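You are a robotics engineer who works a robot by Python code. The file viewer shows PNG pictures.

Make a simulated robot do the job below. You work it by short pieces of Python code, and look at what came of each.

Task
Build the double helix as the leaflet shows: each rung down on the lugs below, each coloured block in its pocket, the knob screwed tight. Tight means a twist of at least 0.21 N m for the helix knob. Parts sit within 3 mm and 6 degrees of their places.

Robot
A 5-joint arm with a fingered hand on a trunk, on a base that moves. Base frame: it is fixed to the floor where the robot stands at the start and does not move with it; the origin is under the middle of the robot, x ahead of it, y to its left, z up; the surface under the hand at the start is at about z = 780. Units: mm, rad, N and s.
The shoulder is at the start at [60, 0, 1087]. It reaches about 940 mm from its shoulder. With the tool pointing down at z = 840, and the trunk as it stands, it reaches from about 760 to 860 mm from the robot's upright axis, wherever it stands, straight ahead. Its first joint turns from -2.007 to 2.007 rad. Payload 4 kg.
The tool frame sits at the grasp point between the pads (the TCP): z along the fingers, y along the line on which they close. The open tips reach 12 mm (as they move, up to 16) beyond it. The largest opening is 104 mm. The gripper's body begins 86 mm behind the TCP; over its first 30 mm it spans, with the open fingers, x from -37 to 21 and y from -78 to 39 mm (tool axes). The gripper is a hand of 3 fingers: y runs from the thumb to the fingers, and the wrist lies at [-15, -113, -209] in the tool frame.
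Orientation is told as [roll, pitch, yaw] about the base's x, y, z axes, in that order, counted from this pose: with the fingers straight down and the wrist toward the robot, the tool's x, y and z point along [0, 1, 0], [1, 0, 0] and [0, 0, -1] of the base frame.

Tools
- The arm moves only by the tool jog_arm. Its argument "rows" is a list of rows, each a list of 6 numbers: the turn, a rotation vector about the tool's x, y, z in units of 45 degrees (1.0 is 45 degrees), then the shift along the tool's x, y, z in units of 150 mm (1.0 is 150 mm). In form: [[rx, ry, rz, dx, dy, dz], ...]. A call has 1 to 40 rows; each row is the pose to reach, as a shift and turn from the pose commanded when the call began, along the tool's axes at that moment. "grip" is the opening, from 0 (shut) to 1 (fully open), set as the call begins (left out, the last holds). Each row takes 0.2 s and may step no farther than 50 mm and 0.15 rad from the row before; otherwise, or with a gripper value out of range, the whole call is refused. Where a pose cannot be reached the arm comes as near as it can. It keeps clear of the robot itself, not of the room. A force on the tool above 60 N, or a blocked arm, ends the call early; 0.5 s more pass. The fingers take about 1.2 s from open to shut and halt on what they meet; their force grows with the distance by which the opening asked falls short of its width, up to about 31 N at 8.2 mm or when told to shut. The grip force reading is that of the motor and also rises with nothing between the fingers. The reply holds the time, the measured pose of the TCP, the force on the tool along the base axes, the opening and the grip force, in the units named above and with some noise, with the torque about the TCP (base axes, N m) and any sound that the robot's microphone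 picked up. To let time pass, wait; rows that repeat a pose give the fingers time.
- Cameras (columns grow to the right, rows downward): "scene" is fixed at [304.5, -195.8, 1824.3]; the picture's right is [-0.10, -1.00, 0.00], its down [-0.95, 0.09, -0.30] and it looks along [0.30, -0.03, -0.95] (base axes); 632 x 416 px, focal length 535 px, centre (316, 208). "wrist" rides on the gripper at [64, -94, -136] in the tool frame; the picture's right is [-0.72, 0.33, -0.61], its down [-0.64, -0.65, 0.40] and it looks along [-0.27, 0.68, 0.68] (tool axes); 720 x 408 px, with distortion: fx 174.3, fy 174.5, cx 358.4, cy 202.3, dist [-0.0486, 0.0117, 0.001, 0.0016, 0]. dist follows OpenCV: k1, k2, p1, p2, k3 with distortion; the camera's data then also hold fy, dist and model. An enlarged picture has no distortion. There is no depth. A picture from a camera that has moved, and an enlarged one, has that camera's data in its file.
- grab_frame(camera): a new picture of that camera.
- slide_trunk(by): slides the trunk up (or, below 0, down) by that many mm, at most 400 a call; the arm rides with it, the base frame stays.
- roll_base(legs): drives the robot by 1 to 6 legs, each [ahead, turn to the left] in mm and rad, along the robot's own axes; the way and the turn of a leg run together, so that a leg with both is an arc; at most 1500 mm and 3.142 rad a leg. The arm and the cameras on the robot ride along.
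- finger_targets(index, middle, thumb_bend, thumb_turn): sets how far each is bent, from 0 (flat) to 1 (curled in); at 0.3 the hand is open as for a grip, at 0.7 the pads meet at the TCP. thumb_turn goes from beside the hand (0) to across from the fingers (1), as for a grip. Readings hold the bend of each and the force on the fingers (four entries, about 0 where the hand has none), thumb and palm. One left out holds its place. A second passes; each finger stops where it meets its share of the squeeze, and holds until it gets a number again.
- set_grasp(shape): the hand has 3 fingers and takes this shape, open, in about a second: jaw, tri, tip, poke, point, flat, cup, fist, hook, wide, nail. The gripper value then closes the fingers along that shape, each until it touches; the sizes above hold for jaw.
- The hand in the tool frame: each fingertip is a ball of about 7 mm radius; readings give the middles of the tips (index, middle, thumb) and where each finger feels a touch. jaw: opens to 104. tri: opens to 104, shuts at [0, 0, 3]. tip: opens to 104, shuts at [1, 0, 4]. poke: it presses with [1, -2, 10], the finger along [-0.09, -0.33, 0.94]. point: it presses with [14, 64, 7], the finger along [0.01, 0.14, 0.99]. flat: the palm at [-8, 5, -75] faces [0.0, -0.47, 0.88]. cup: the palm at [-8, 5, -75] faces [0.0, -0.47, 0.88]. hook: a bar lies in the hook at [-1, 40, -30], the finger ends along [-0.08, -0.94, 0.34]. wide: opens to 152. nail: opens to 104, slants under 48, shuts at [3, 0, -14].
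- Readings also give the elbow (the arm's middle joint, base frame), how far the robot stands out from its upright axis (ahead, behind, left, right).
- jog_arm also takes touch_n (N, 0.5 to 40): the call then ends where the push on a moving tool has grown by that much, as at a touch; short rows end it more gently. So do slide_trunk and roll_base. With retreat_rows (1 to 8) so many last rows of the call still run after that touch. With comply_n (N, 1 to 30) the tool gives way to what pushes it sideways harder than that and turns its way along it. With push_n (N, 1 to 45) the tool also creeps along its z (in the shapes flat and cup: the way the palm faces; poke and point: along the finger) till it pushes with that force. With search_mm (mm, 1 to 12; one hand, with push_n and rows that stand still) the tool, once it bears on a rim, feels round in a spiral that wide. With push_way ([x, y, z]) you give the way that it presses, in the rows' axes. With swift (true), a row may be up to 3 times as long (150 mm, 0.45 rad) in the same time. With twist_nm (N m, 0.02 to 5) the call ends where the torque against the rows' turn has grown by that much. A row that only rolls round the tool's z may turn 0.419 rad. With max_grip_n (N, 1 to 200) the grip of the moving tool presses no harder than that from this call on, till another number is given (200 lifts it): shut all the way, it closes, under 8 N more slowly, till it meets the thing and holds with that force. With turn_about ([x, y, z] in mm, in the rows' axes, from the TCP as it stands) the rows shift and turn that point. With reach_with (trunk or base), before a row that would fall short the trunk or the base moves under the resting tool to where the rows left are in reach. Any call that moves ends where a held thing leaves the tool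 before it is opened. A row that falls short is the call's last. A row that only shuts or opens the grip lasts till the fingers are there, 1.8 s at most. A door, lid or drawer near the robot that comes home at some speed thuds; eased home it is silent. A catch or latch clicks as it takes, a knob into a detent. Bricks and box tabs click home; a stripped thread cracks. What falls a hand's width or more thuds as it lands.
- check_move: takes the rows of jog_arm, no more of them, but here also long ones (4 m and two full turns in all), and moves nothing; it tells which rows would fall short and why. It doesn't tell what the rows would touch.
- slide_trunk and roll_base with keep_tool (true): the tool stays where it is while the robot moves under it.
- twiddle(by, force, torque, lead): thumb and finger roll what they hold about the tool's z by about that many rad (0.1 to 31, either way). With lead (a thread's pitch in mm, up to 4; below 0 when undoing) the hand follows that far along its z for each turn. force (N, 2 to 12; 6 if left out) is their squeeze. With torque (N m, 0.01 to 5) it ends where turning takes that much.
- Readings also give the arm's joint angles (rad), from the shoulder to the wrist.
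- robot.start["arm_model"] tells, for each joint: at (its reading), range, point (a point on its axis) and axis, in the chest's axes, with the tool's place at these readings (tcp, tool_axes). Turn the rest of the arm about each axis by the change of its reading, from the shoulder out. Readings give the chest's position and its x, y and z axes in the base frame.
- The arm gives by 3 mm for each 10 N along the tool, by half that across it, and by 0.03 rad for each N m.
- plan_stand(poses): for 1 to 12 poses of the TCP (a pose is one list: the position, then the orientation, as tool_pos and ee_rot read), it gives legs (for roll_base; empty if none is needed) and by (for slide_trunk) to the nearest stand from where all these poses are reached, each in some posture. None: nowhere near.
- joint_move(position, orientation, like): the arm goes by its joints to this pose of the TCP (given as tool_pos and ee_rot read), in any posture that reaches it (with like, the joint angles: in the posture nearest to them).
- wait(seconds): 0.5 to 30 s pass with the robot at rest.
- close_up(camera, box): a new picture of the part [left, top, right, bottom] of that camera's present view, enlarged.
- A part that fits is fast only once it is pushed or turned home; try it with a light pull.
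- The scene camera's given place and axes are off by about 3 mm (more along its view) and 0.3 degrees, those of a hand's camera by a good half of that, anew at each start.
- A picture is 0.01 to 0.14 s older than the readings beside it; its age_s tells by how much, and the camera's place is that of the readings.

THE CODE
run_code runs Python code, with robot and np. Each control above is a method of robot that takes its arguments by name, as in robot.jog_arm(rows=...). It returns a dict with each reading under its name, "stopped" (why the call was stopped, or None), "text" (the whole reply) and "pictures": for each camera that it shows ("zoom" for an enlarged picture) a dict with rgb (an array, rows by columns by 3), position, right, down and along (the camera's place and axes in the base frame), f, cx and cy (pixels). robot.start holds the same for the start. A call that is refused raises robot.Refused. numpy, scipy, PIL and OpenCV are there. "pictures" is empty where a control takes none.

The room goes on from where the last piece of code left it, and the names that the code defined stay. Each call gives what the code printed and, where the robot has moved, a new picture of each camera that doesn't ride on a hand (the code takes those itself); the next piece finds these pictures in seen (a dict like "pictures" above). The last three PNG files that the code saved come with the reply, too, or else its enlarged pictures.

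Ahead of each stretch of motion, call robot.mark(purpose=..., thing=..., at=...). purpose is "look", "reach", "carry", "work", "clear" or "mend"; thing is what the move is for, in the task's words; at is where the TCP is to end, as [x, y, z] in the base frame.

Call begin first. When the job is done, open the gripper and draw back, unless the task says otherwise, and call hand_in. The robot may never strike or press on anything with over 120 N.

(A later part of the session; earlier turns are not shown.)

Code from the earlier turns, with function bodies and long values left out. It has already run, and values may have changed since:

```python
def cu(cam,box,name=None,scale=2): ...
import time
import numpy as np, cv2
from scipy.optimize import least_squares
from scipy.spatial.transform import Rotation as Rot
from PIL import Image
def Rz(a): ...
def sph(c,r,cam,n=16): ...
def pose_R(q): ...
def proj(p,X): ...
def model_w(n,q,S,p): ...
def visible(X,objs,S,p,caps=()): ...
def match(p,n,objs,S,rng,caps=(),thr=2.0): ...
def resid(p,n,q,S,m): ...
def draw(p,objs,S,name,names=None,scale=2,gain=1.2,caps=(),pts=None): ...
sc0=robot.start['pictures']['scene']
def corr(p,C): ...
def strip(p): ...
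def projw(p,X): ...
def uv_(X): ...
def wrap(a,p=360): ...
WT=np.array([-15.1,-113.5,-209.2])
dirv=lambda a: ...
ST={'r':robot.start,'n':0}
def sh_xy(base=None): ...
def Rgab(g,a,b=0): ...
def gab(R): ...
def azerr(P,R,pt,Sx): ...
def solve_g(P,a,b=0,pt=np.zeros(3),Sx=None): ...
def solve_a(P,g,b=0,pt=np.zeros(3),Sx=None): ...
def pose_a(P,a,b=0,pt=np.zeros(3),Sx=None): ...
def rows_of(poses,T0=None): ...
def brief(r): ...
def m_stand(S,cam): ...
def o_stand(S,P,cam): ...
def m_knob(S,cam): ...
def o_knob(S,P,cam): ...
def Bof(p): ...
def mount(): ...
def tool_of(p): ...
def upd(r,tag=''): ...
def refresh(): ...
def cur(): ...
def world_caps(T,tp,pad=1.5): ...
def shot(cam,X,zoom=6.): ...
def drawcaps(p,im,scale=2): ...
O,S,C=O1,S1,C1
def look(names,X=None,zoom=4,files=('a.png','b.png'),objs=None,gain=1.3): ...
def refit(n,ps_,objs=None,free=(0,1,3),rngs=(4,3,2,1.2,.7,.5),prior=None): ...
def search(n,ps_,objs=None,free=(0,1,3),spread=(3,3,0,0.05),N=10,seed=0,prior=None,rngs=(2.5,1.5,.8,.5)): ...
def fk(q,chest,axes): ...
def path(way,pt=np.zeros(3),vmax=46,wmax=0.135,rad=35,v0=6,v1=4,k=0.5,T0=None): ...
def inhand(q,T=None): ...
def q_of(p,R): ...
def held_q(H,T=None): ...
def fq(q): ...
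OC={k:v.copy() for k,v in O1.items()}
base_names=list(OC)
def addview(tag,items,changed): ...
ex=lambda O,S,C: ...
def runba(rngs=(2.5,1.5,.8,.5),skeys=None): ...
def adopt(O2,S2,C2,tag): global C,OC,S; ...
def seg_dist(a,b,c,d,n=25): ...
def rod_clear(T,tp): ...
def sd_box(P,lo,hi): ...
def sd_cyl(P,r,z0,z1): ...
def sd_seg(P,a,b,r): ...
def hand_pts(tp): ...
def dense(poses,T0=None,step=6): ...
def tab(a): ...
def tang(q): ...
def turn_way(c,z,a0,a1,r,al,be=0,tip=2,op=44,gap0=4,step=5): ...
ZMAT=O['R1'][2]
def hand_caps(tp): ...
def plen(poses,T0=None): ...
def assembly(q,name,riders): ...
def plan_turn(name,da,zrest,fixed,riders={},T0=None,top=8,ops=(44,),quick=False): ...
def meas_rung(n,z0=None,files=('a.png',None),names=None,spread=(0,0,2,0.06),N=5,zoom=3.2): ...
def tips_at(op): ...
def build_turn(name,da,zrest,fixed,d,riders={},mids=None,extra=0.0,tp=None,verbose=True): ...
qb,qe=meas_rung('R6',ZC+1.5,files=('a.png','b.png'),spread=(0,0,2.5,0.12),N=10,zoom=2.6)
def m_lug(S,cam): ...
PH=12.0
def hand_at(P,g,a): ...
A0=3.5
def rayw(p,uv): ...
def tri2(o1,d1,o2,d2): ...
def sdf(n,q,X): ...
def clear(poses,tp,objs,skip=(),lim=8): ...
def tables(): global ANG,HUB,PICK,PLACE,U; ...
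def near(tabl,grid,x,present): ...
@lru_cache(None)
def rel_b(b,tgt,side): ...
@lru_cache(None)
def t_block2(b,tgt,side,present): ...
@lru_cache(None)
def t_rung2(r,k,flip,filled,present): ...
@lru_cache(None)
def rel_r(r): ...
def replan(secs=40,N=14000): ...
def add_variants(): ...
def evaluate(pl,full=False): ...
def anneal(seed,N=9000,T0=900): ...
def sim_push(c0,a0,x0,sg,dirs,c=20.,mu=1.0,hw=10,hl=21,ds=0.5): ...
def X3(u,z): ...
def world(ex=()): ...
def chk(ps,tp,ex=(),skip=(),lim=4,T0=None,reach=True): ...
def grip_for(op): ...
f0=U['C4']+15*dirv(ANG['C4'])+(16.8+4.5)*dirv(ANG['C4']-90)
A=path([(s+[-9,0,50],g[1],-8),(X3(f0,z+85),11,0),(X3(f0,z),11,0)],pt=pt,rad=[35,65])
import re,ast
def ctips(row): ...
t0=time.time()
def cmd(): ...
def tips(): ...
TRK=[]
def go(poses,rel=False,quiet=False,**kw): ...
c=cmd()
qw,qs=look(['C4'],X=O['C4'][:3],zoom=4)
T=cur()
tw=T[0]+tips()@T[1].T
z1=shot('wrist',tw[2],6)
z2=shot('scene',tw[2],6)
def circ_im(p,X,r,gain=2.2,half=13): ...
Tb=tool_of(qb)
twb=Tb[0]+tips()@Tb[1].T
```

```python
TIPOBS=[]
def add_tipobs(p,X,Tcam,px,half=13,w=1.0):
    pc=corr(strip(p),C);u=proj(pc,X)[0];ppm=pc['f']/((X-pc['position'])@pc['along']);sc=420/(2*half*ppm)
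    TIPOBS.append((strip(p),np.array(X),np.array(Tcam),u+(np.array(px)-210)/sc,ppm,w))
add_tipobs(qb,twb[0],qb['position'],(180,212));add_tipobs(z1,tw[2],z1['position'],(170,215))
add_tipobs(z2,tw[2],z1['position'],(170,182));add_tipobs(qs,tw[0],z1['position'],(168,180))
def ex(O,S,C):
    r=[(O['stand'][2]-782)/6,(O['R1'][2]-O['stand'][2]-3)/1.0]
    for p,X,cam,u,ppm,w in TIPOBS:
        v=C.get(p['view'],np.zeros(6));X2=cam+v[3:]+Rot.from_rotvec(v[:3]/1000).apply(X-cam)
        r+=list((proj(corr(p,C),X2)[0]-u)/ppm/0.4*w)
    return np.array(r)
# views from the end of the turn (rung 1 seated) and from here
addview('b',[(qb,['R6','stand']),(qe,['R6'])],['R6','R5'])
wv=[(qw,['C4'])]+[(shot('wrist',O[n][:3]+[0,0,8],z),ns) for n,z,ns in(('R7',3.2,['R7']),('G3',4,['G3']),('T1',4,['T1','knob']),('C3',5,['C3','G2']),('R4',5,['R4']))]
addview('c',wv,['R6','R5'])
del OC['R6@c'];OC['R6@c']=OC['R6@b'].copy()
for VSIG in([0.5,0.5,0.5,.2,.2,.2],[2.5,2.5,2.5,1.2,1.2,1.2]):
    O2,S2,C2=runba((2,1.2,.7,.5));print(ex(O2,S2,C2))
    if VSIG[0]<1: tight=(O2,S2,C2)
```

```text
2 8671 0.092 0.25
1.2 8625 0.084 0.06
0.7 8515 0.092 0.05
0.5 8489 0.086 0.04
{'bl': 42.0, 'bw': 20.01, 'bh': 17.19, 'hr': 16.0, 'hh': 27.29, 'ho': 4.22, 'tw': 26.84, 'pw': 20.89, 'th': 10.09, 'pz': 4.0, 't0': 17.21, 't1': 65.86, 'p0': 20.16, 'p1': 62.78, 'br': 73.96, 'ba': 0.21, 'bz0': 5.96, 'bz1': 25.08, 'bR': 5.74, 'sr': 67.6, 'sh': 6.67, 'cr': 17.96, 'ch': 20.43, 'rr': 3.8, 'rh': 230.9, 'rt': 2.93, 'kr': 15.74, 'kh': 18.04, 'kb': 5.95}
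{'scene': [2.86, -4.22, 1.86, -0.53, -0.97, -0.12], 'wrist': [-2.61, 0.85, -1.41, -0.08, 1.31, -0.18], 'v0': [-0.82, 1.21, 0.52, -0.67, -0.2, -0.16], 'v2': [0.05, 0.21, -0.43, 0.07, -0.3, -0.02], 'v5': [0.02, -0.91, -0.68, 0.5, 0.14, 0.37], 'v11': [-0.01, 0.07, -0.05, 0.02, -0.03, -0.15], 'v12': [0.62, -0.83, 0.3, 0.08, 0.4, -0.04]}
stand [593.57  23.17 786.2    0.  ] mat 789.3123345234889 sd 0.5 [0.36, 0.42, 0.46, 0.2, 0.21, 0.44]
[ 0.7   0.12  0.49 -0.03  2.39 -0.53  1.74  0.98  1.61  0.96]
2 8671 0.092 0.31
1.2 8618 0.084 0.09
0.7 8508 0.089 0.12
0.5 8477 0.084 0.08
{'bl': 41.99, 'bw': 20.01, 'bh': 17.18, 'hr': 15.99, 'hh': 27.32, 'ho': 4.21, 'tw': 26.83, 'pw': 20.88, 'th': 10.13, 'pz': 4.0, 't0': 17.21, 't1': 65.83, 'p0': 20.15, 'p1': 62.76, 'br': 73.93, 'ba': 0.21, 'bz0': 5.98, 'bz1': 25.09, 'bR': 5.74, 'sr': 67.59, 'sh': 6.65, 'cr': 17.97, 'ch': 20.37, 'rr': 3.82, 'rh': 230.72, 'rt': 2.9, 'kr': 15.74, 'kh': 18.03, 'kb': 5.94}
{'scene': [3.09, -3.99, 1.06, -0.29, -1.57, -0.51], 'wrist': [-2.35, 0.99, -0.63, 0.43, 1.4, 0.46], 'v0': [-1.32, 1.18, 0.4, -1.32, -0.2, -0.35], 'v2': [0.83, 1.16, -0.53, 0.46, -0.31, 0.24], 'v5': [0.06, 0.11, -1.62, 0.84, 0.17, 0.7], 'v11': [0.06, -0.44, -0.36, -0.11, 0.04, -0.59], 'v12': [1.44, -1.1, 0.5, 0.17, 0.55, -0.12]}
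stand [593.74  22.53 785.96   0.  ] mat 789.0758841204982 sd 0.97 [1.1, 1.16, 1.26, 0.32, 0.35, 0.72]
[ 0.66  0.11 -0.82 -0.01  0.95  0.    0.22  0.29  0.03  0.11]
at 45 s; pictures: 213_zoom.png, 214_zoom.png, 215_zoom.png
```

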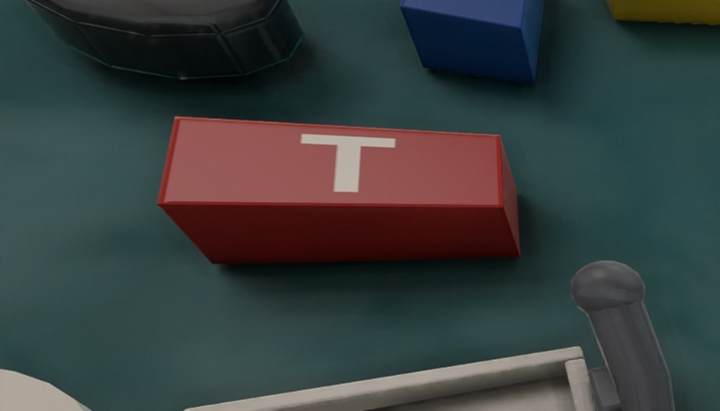

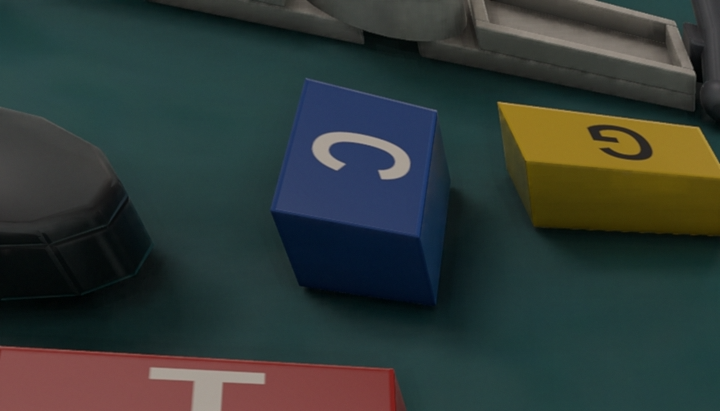

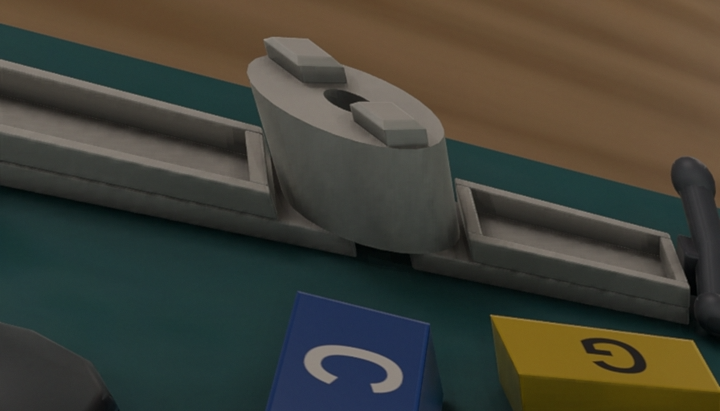

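```python
OC,S,C=O2,S2,C2;VSIG=[2,2,2,1.1,1.1,1.1]
for n in base_names: O[n]=OC[n].copy()
O['R6']=OC['R6@b'].copy();O['R5'],e=search('R5',[shot('scene',O['R5'][:3]+[0,3,0],5.5)],N=8);print('R5',fq(O['R5']),e)
ZMAT=O['R1'][2];ZC=O['stand'][2]+S['ch'];ROD=O['stand'][:3]+[0,0,S['rh']];print(fq(O['R6']),ZC,ROD,tang(O['R6']))
src7=r'''
def rep(): return tool_of(ST['w'])
def cur():
    p,R=rep();v=C.get('v%d'%ST['n'])
    if v is None: return p,R
    cam=ST['w']['position'];Q=Rot.from_rotvec(v[:3]/1000).as_matrix();return cam+v[3:]+Q@(p-cam),Q@R
def shot(cam,X,zoom=6.):
    if cam=='scene': u=proj(corr(strip(sc0),C),X)[0];W,H=632,416
    else: u=projw(ST['w'],np.atleast_2d(np.array(X,float)))[0];W,H=720,408
    bw,bh=W/zoom,H/zoom;x=np.clip(u[0]-bw/2,0,W-bw);y=np.clip(u[1]-bh/2,0,H-bh)
    q=cu(cam,[int(x),int(y),int(x+bw),int(y+bh)]);q['cam']=cam;q['view']='v%d'%ST['n'];q['T']=cur();q['tips']=tips()
    q['caps']=world_caps(q['T'],q['tips'],1.0)
    if cam=='scene':
        Wp=q['T'][0]+q['T'][1]@WT;q['caps']+=[(Wp,np.array(ST['r']['elbow'],float),65),(q['T'][0]+q['T'][1]@[66,-98,-142],q['T'][0]+q['T'][1]@[10,-90,-165],17)]
    return q
def wshot(n,objs=None,margin=1.25):
    q=(objs or O)[n];w=ST['w'];X,_=model_w(n,np.array(q,float),S,w)
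    if n=='stand': X=X[X[:,2]<cur()[0][2]+40]
    X=X[(X-w['position'])@w['along']>20]
    if len(X)<10: return None
    u=projw(w,X);u=u[(u[:,0]>60)&(u[:,0]<660)&(u[:,1]>10)&(u[:,1]<405)]
    if len(u)<10: return None
    lo,hi=u.min(0),u.max(0);z=float(np.clip(min(720/((hi[0]-lo[0])*margin+6),408/((hi[1]-lo[1])*margin+6)),2.2,6))
    c=rayw(w,[(lo+hi)/2])[0];return shot('wrist',w['position']+c*200,z)
def joint_fit(items,free,view=True,rngs=(2.5,1.5,.9,.6,.45),priors={},objs=None,vs=None):
    """items: (picture,[names]); free: name -> free pose indices; also fits this view's correction"""
    objs={k:np.array(v,float) for k,v in (objs or O).items()};vn='v%d'%ST['n'];Cc=dict(C);Cc[vn]=np.array(C.get(vn,np.zeros(6)),float);q0={n:objs[n].copy() for n in free}
    sl={};i=6 if view else 0;vs=np.array(vs or VSIG,float)
    for n,fr in free.items(): sl[n]=(slice(i,i+len(fr)),list(fr),np.array([1,1,1,.03,.03,.03])[list(fr)]);i+=len(fr)
    for rng in rngs:
        M=[(p,n,match(corr(p,Cc),n,objs,S,rng,p['caps'])) for p,ns in items for n in ns];M=[m for m in M if len(m[2][0])>3];fs=max(0.12,rng*0.25)
        def unpack(x):
            c=dict(Cc);o=dict(objs)
            if view: c[vn]=Cc[vn]+x[:6]
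            for n,(s,fr,sc) in sl.items(): o[n]=objs[n].copy();o[n][fr]+=x[s]*sc
            return c,o
        def f(x):
            c,o=unpack(x);pcs={id(p):corr(p,c) for p,_ in items};r=np.concatenate([resid(pcs[id(p)],n,o[n],S,m) for p,n,m in M]+[np.zeros(0)])
            r=np.sign(r)*fs*np.sqrt(np.log1p((r/fs)**2))/0.35
            return np.concatenate([r]+([c[vn]/vs] if view else [])+[(o[n]-q0[n])[fr]/np.array(priors.get(n,[30,30,30,1,1,1]),float)[fr] for n,(s,fr,sc) in sl.items()])
        r=least_squares(f,np.zeros(i),diff_step=None,method='lm' if i<len(f(np.zeros(i))) else 'trf',max_nfev=12*(i+1));Cc,objs=unpack(r.x)
    stat={}
    for p,n,m in M:
        rr=resid(corr(p,Cc),n,objs[n],S,m)/np.maximum(m[3],1e-6)/(p['f']/max(1,(objs[n][:3]-p['position'])@p['along']))
        stat[n+p['cam'][0]]=(int((abs(rr)<0.25).sum()),len(rr))
    return objs,Cc[vn],stat
def loc(names,verbose=True):
    refresh();it=[(p,[n]) for n in names for p in[wshot(n)] if p is not None]
    _,v,st=joint_fit(it,{});C['v%d'%ST['n']]=v
    for p,_ in it: p['caps']=world_caps(cur(),tips(),1.0)
    if verbose: print('view',v,'tool shift',cur()[0]-rep()[0],st)
    return it
def nearest(k=3,ex=()):
    w=ST['w'];caps=world_caps(cur(),tips(),1.0);out=[]
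    for n in O:
        if n in ex or n=='knob': continue
        X,_=model_w(n,np.array(O[n],float),S,w);u=projw(w,X);ok=(u[:,0]>100)&(u[:,0]<620)&(u[:,1]>15)&(u[:,1]<400)
        if ok.sum()<20: continue
        ok&=visible(X,O,S,w,caps);d=np.linalg.norm(O[n][:3]-cur()[0])
        out.append((min(ok.sum(),130)/(d+70)**2,n))
    return [n for s,n in sorted(out,reverse=True)[:k] if s>0]
def overlay(items,files=('a.png','b.png','c.png'),names=None,gain=1.4):
    for p,f in zip(items,files):
        if p is not None and f: T=cur();draw(corr(p,C),O,S,f,names=names,caps=p['caps'],gain=gain,pts=T[0]+tips()[[0,2]]@T[1].T)
'''
open('mot5.py','w').write(src7);exec(src7)
U={n:uv_(O[n]) for n in O};ANG={n:wrap(tang(O[n]),180) for n in O}
pt=tips()[0];s=cur()[0]+cur()[1]@pt;print(uv_(s),s[2]-ZMAT,(uv_(s)-U['C4'])@np.stack([dirv(ANG['C4']),dirv(ANG['C4']-90)],1))
f1=U['C4']+15*dirv(ANG['C4'])+(16.8-33)*dirv(ANG['C4']-90)
B=path([(X3(f1,ZMAT+11.5),11,0)],pt=pt,vmax=8,v0=5,v1=4);chk(B,tips(),ex=('C4',))
robot.mark(purpose='work',thing='blue C block for rung 1',at=list(map(float,B[-1][0])))
r=go(B,rel=True)
it=loc(['R7','G3','T1'])
O['C4']=np.r_[X3(U['C4']+[-22,0],ZMAT),tab(125)]
qw=shot('wrist',O['C4'][:3]+[0,0,8],4);qs=shot('scene',O['C4'][:3],6)
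O['C4'],e=search('C4',[qw,qs],spread=(8,8,0,0.25),N=14,rngs=(4,2.5,1.5,.8,.5));print(uv_(O['C4']),tang(O['C4']),e)
overlay([qw,qs],names=['C4'])
```

```text
R5 [ 433.98 -328.99  789.08 -113.76] (228, 258, 0.013)
[594.27  22.71 806.43  71.15] 806.3330680581242 [ 593.74   22.53 1016.68] -176.1795260273188
[324.96 113.71] 10.016999503410375 [17.37 19.85]
5 rows; every row is in reach ; gaps {}
5 rows t 46.1 pos [ 334.7 -425.   805.8] gab [-51.2  10.9  -0.2] F [0.5, 1.0, -0.6] T [0.02, -0.01, 0.0] open 49.2 grip 0.0 stop None | err [-2.44  1.45  0.99] [-0.27  0.04 -0.04] []
view [ 0.54  0.33 -0.22  0.08  0.3   0.48] tool shift [0.01 0.38 0.43] {'R7w': (190, 202), 'G3w': (65, 65), 'T1w': (70, 70)}
[278.86  96.66] 120.03295612489325 (56, 76, 0.063)
at 46 s; pictures: scene, a.png, b.png
```

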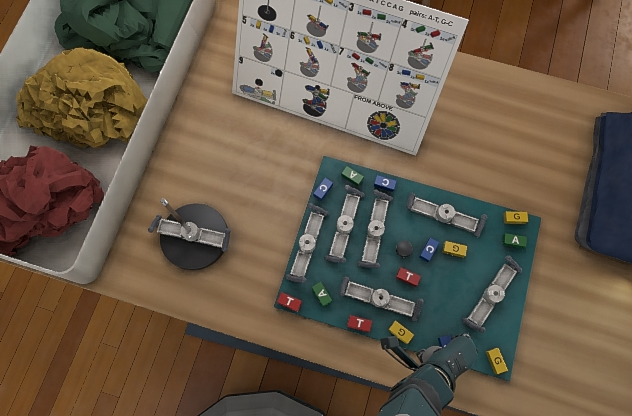

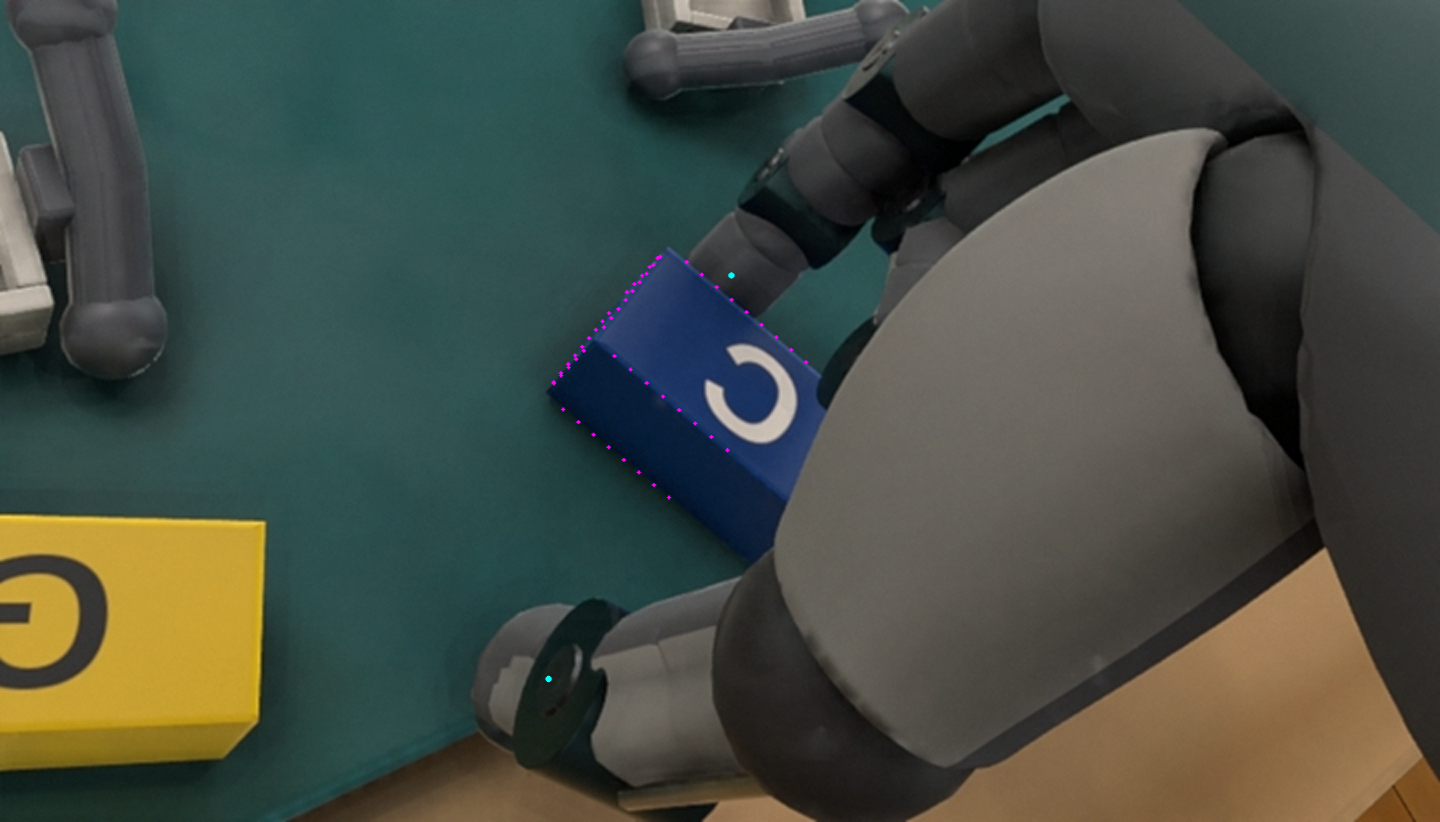

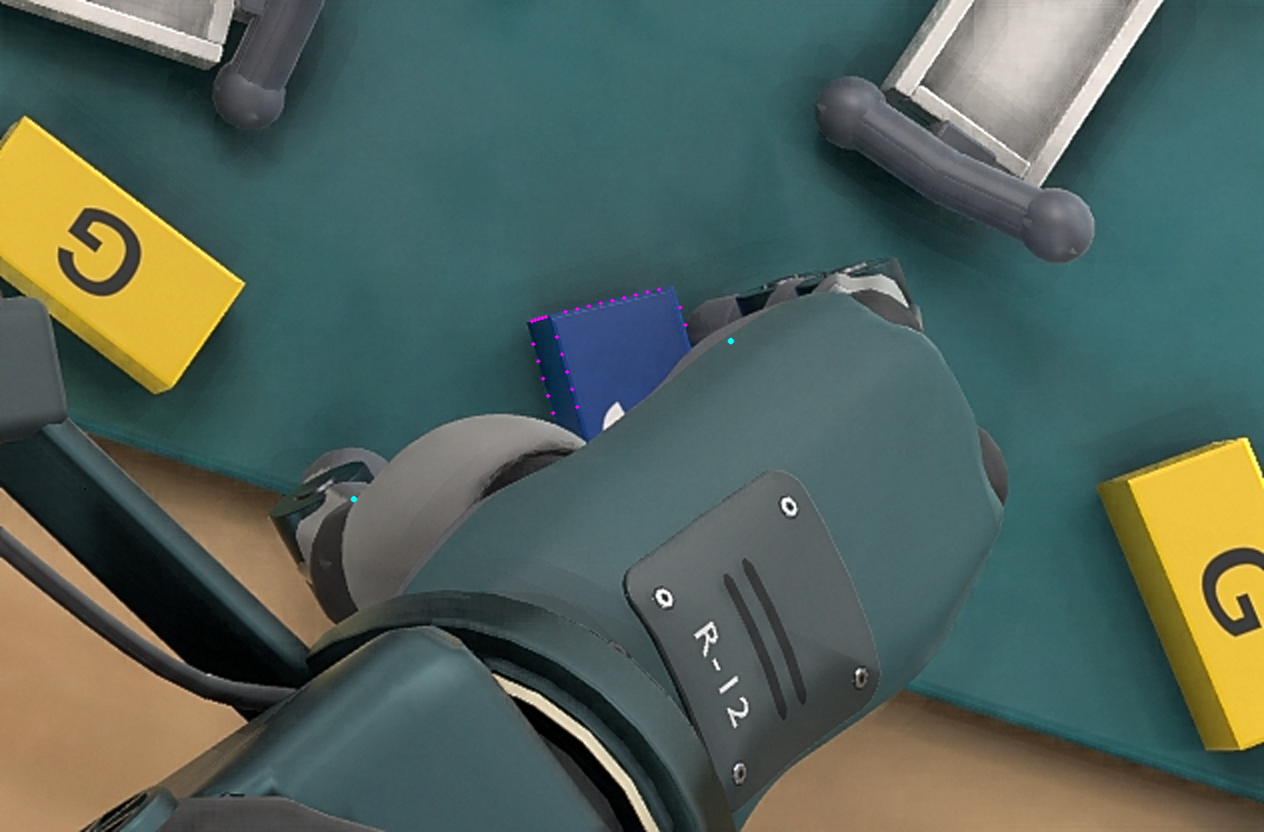

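```python
PTB=np.array([0.2,-1.3,3.6])
def pinch_pose(n,off=0,side=0,ph=PH,g=None):
    q=O[n];g0=gab(cur()[1])[0] if g is None else g;g=g0+wrap(tang(q)-g0,180)
    P=q[:3]+Rz(tab(g))@[off,side,ph];a=solve_a(P,g,0,PTB);return P,a,g
def close_on(n,force=5):
    r=go([cur()],rel=True,grip=0.0,max_grip_n=force);print('tips',tips()[[0,2]].tolist().__repr__()[:0],tips()[0],tips()[2],r['finger forces']);return r
def rel_to(n):
    T=cur();q=O[n];return (T[0]+T[1]@tips()[[0,2]].mean(0)-q[:3])@Rz(q[3])
P,a,g=pinch_pose('C4');print(a,g)
ps=path([(P,a,0)],pt=PTB,vmax=9,v0=6,v1=4);chk(ps,tips_at(34),ex=('C4',))
robot.mark(purpose='reach',thing='blue C block for rung 1',at=list(map(float,ps[-1][0])))
r=go(ps,rel=True,grip=0.36)
it=loc(['R7','G3'])
def meas_block(n,free=(0,1,3),spread=(1.5,1.5,0,0.04),N=4,prior=None,scene=True):
    qw=shot('wrist',O[n][:3]+[0,0,8],5.5);ps_=[qw]+([shot('scene',O[n][:3],6)] if scene else [])
    q0=O[n].copy();O[n],e=search(n,ps_,free=free,spread=spread,N=N,prior=prior);print(n,'moved',fq(O[n]-q0),'angle %.1f'%tang(O[n]),e);return ps_
pp=meas_block('C4');print('pinch in block frame',rel_to('C4'));overlay(pp[:1],names=['C4'])
```

```text
16.82158446870978 -59.967043875106754
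8 rows; every row is in reach ; gaps {}
8 rows t 48.0 pos [ 332.5 -443.3  803.6] gab [-59.9  16.7   0.2] F [-0.9, -0.4, -0.4] T [0.02, -0.04, 0.02] open 34.2 grip 0.1 stop None | err [ 1.79 -0.42 -1.32] [ 0.3   0.15 -0.  ] []
view [-1.12 -0.1  -0.7  -0.08 -0.57  0.46] tool shift [-0.13 -0.73  0.57] {'R7w': (197, 212), 'G3w': (60, 60)}
C4 moved [-0.56  2.54  0.    2.53] angle 122.6 (64, 82, 0.041)
pinch in block frame [ 1.38 -4.77 10.82]
at 48 s; pictures: scene, a.png
```

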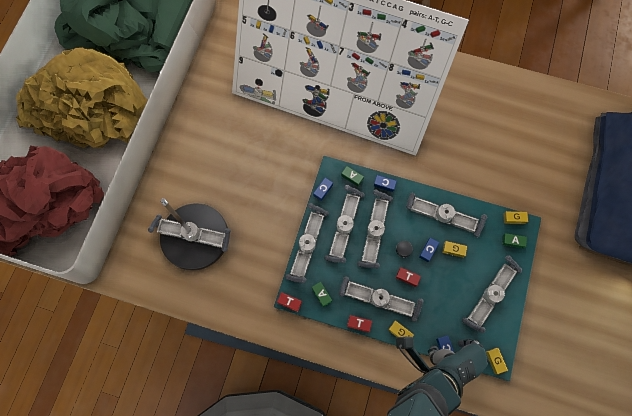

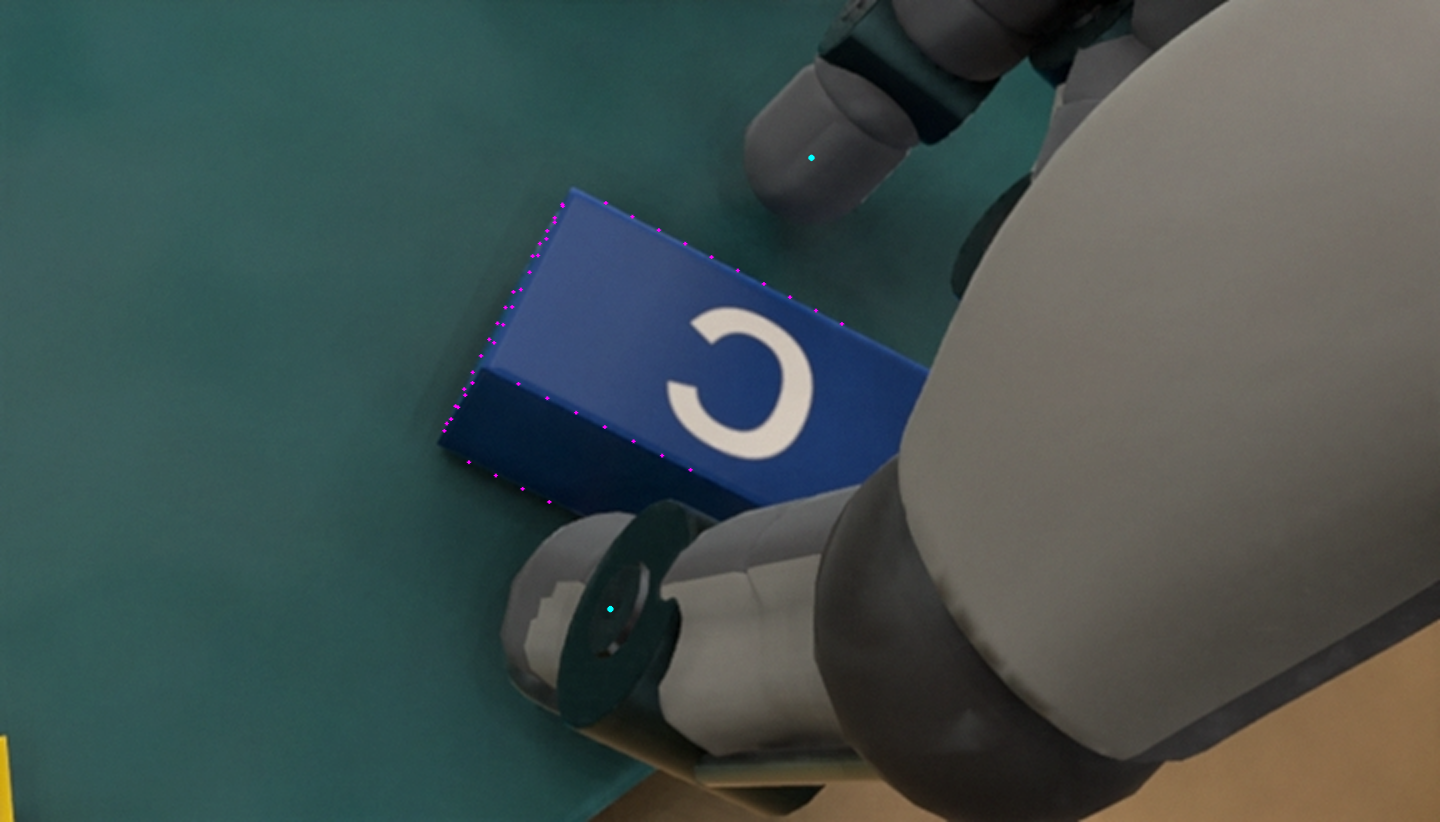

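```python
P,a,g=pinch_pose('C4');R=Rgab(g,a);tg=(P-R@PTB,R)
r=go([tg]*4,rel=True,grip=0.0,max_grip_n=5);print(r['finger forces'],tips())
it=loc(['R7','G3'])
pp=meas_block('C4',free=range(6),spread=(2,2,0.5,0.04,0.02,0.02),N=5,prior=0.05);print(fq(O['C4']),'pinch in block frame',rel_to('C4'));overlay(pp[:1],names=['C4'])
```

```text
4 rows t 49.3 pos [ 330.6 -440.5  804.1] gab [-57.4  14.7   0. ] F [0.2, 0.2, 0.2] T [0.03, 0.01, 0.01] open 17.6 grip 5.6 stop None | err [ 0.05  0.74 -0.67] [-0.06  0.23  0.07] ['mean force: [-0.06, 0.12, 0.13]']
[3.8, 0.0, 0.0, 0.1, 3.7, 0.0] [[  0.07  13.88   4.01]
 [ -8.91  -3.01 -49.96]
 [ -0.05 -17.09   2.95]]
view [-0.15  0.34  0.03 -0.09 -1.32  0.52] tool shift [-0.14 -1.35  0.54] {'R7w': (194, 210), 'G3w': (60, 60)}
Traceback (most recent call last):
  File "code52", line 16, in meas_block
    q0=O[n].copy();O[n],e=search(n,ps_,free=free,spread=spread,N=N,prior=prior);print(n,'moved',fq(O[n]-q0),'angle %.1f'%tang(O[n]),e);return ps_
                          ~~~~~~^^^^^^^^^^^^^^^^^^^^^^^^^^^^^^^^^^^^^^^^^^^^^^^
  File "code22", line 15, in search
    q,e=refit(n,ps_,o,free,rngs,prior);o[n]=q
        ~~~~~^^^^^^^^^^^^^^^^^^^^^^^^^
  File "code22", line 9, in refit
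    r=least_squares(f,np.zeros(len(free)),loss='cauchy',f_scale=max(0.12,rng*0.25));q=q.copy();q[free]+=r.x*sc
  File "code22", line 7, in f
    qq=q.copy();qq[free]+=x*sc
                ~~^^^^^^
IndexError: index 4 is out of bounds for axis 0 with size 4
at 49 s; pictures: scene, 264_zoom.png, 265_zoom.png, 266_zoom.png
```

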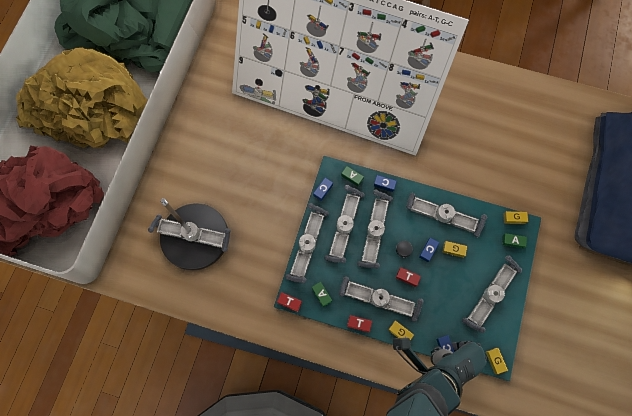

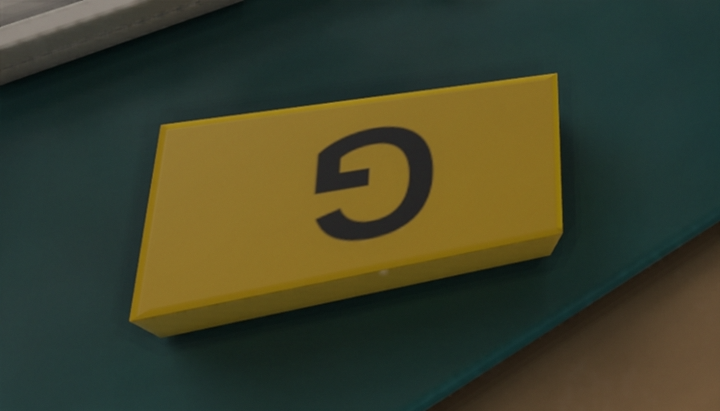

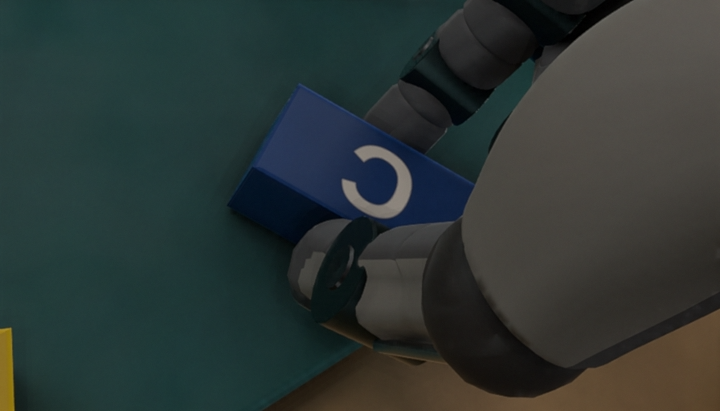

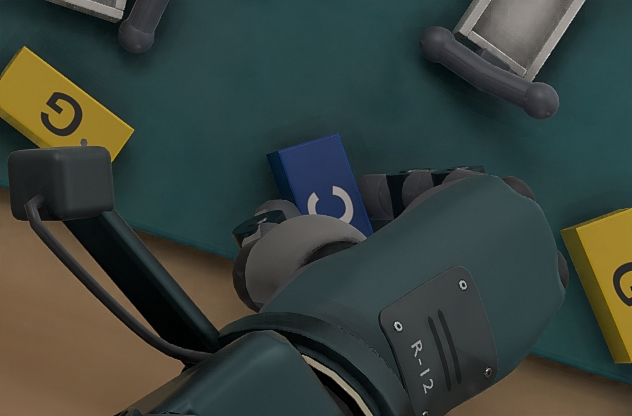

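```python
def q6(q): return np.r_[q,0,0] if len(q)==4 else np.array(q,float)
pp=meas_block('C4',spread=(2,2,0,0.04),N=5);print(fq(O['C4']),'pinch in block frame',rel_to('C4'))
O['C4']=q6(O['C4']);o,_,st=joint_fit([(p,['C4']) for p in pp],{'C4':range(6)},view=False,rngs=(.9,.6,.45),priors={'C4':[1,1,.4,.03,.02,.02]});print(fq(o['C4']),st)
O['C4']=o['C4'];H=inhand(O['C4']);pin0=pp[0];overlay(pp[:1],names=['C4'])
def pocket(rn,side):
    q=O[rn];return np.r_[q[:3]+Rz(q[3])@[41.47*(1 if side==0 else -1),0,S['pz']],q[3]]
def side_at(rn,ang): return 0 if abs(wrap(tang(O[rn])-ang))<90 else 1
def place_pose(H,pk,h,T0=None,b=None):
    """hand pose that puts the held block over the pocket pk, its lowest edge h above the floor; returns tool point, way point, block pose"""
    g0=gab((T0 or cur())[1]);yaw_h=None;sx=np.sign((H[1][:,0])[0]);a,bb=g0[1],g0[2] if b is None else b
    Sx=sh_xy();P=pk[:3]+[0,0,h];gh=wrap(tang(pk),180)
    for it in range(8):
        a=solve_a(P,gh,bb,H[0],Sx);R=Rgab(gh,a,bb);Rb=R@H[1]
        gh-=wrap(np.degrees(np.arctan2(Rb[1,0],Rb[0,0])-pk[3]),180)
        if b is None:
            yv=Rb[:,1]*np.sign(Rb[:,1]@R[:,1]);bb+=np.degrees(np.arcsin(yv[2]))
        lo=np.sign(-Rb[2,0]);edge=Rb@[21*lo,0,0];ax=Rb[:,0].copy();ax[2]=0;ax/=np.linalg.norm(ax)
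        lean=6*abs(Rb[2,0])*0.5                     # room for the low end's face at the rim
        P=pk[:3]+[0,0,h]+ax*lo*(21-lean)-edge
    return (P,a,bb),q_of(P,Rb),gh
pk=pocket('R6',side_at('R6',A0));w_,qb_,gh=place_pose(H,pk,6.1+9);print(pk,w_,fq(qb_),gh)
b=O['C4'][:3];g=gab(cur()[1])
ps=path([(b+[0,0,95],g[1],g[2]),(w_[0]+[0,-12,70],w_[1],w_[2]),w_],pt=H[0],rad=[70,60]);chk(ps,tips(),ex=('C4',),lim=8)
```

```text
C4 moved [ 0.07 -0.53  0.    0.84] angle 123.4 (70, 84, 0.032)
[ 331.35 -438.86  789.08   10.73] pinch in block frame [-0.41  0.26 11.94]
[ 331.27 -438.88  789.08   10.65   -0.07    0.29] {'C4w': (39, 44), 'C4s': (27, 27)}
[580.87 -16.53 810.43   1.24] (array([580.82, -16.67, 826.76]), 11.464193653951009, np.float64(-0.04311519076543284)) [580.82 -16.67 826.76  71.15  -3.19   1.09] 3.132969946367652
19 rows; every row is in reach ; gaps {}
at 49 s; pictures: scene, a.png
```

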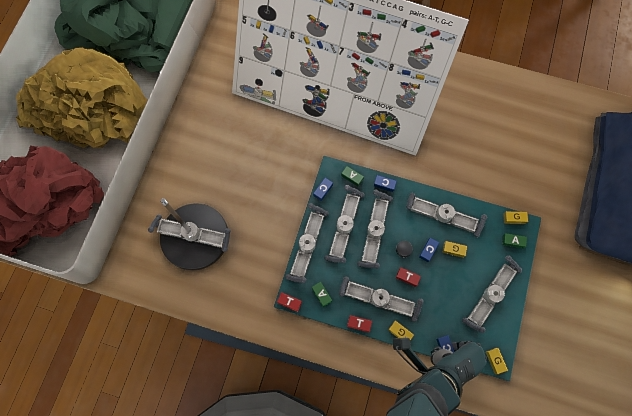

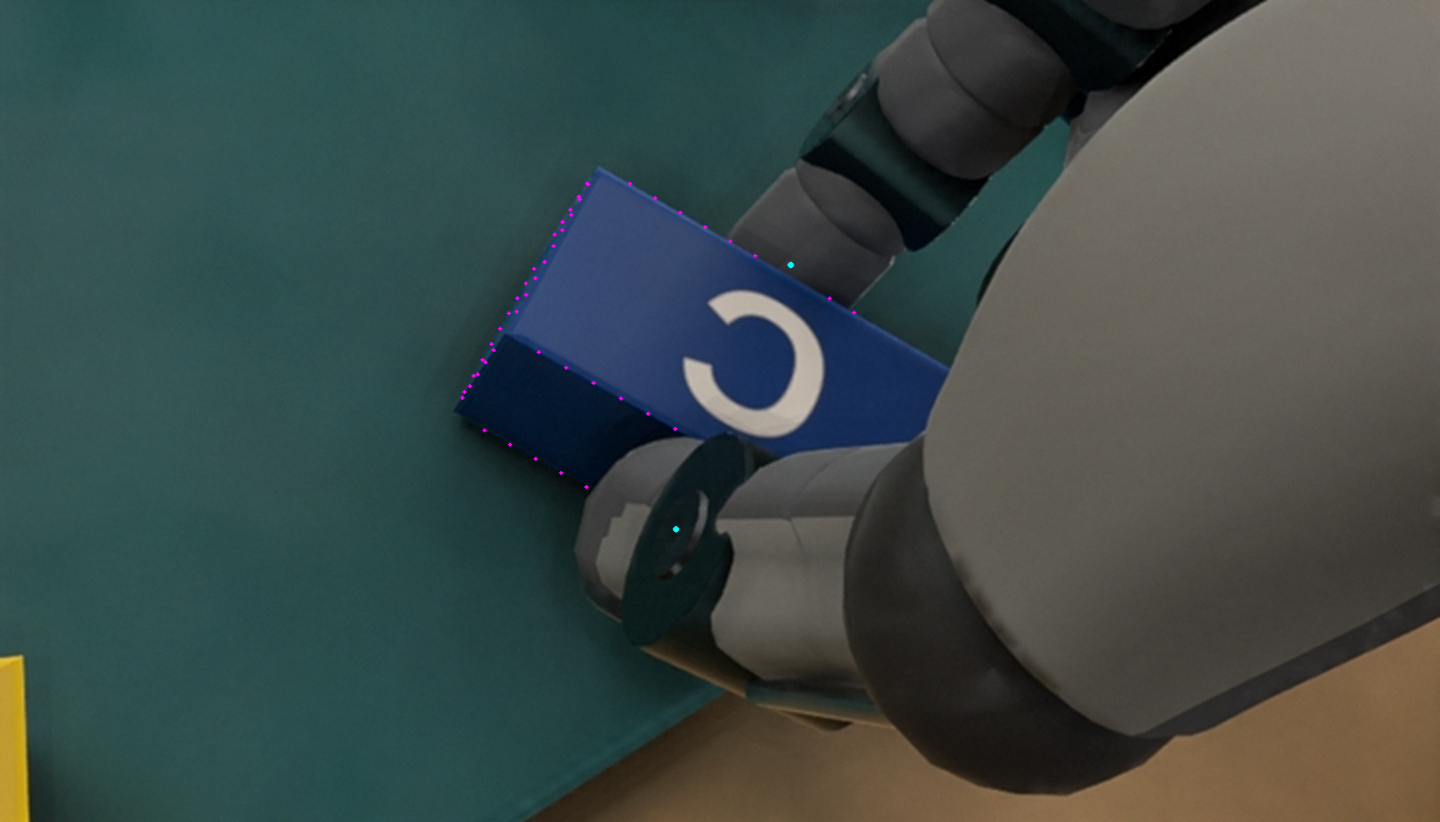

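```python
robot.mark(purpose='carry',thing='blue C block for rung 1',at=list(map(float,ps[-1][0])))
r=go(ps)
def meas_held(n,H,rn,others=(),show=True,scene=True):
    """view against the rung rn (and others), then the held block"""
    refresh();O[n]=held_q(H)
    it=[(p,[k]) for k in(rn,)+tuple(others) for p in[wshot(k)] if p is not None]
    _,v,st=joint_fit(it,{});C['v%d'%ST['n']]=v;O[n]=held_q(H)
    pw=shot('wrist',O[n][:3]+[0,0,8],5.5);it2=[(pw,[n,rn])]+it
    if scene: psn=shot('scene',O[n][:3],6);it2.append((psn,[n]))
    for p,_ in it: p['caps']=pw['caps']
    q0=O[n].copy();o,v,st=joint_fit(it2,{n:range(6)},rngs=(1.5,.9,.6,.45),priors={n:[1,1,.7,.03,.025,.025]});C['v%d'%ST['n']]=v;O[n]=o[n]
    H2=inhand(O[n]);print('view',v.round(1),'in-hand change',H2[0]-H[0],np.degrees(Rot.from_matrix(H2[1]@H[1].T).as_rotvec()),st)
    if show: overlay([pw,psn if scene and show>1 else None],names=[n,rn])
    return H2
def corners_in(n,pk):
    q=q6(O[n]);X=np.array([[sx*21,sy*10,0] for sx in(1,-1) for sy in(1,-1)])@pose_R(q).T+q[:3];L=(X-pk[:3])@Rz(pk[3])
    print('middle in pocket frame',L.mean(0),'yaw %.1f'%wrap(np.degrees(q[3]-pk[3]),180),'x',L[:,0].min().round(2),L[:,0].max().round(2),'y',L[:,1].min().round(2),L[:,1].max().round(2),'z',L[:,2].round(1));return L
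H=meas_held('C4',H,'R6',('stand',),show=2);L=corners_in('C4',pk)
```

```text
19 rows t 53.4 pos [581.3 -16.9 841.5] gab [ 3.1 11.5  0.2] F [0.1, -0.9, 0.0] T [0.03, 0.0, 0.0] open 14.9 grip 4.9 stop None | err [ 0.43  0.56 -0.45] [0.03 0.22 0.1 ] []
view [-1.2 -0.9 -0.7 -0.5 -0.   0. ] in-hand change [0.4  0.17 0.17] [-0.17  1.2   1.76] {'C4w': (26, 43), 'R6w': (132, 177), 'standw': (47, 69)}
middle in pocket frame [ 0.53 -0.07 15.99] yaw -1.7 x -20.73 21.8 y -10.68 10.54 z [15.2 15.1 16.9 16.8]
at 53 s; pictures: scene, a.png, b.png
```

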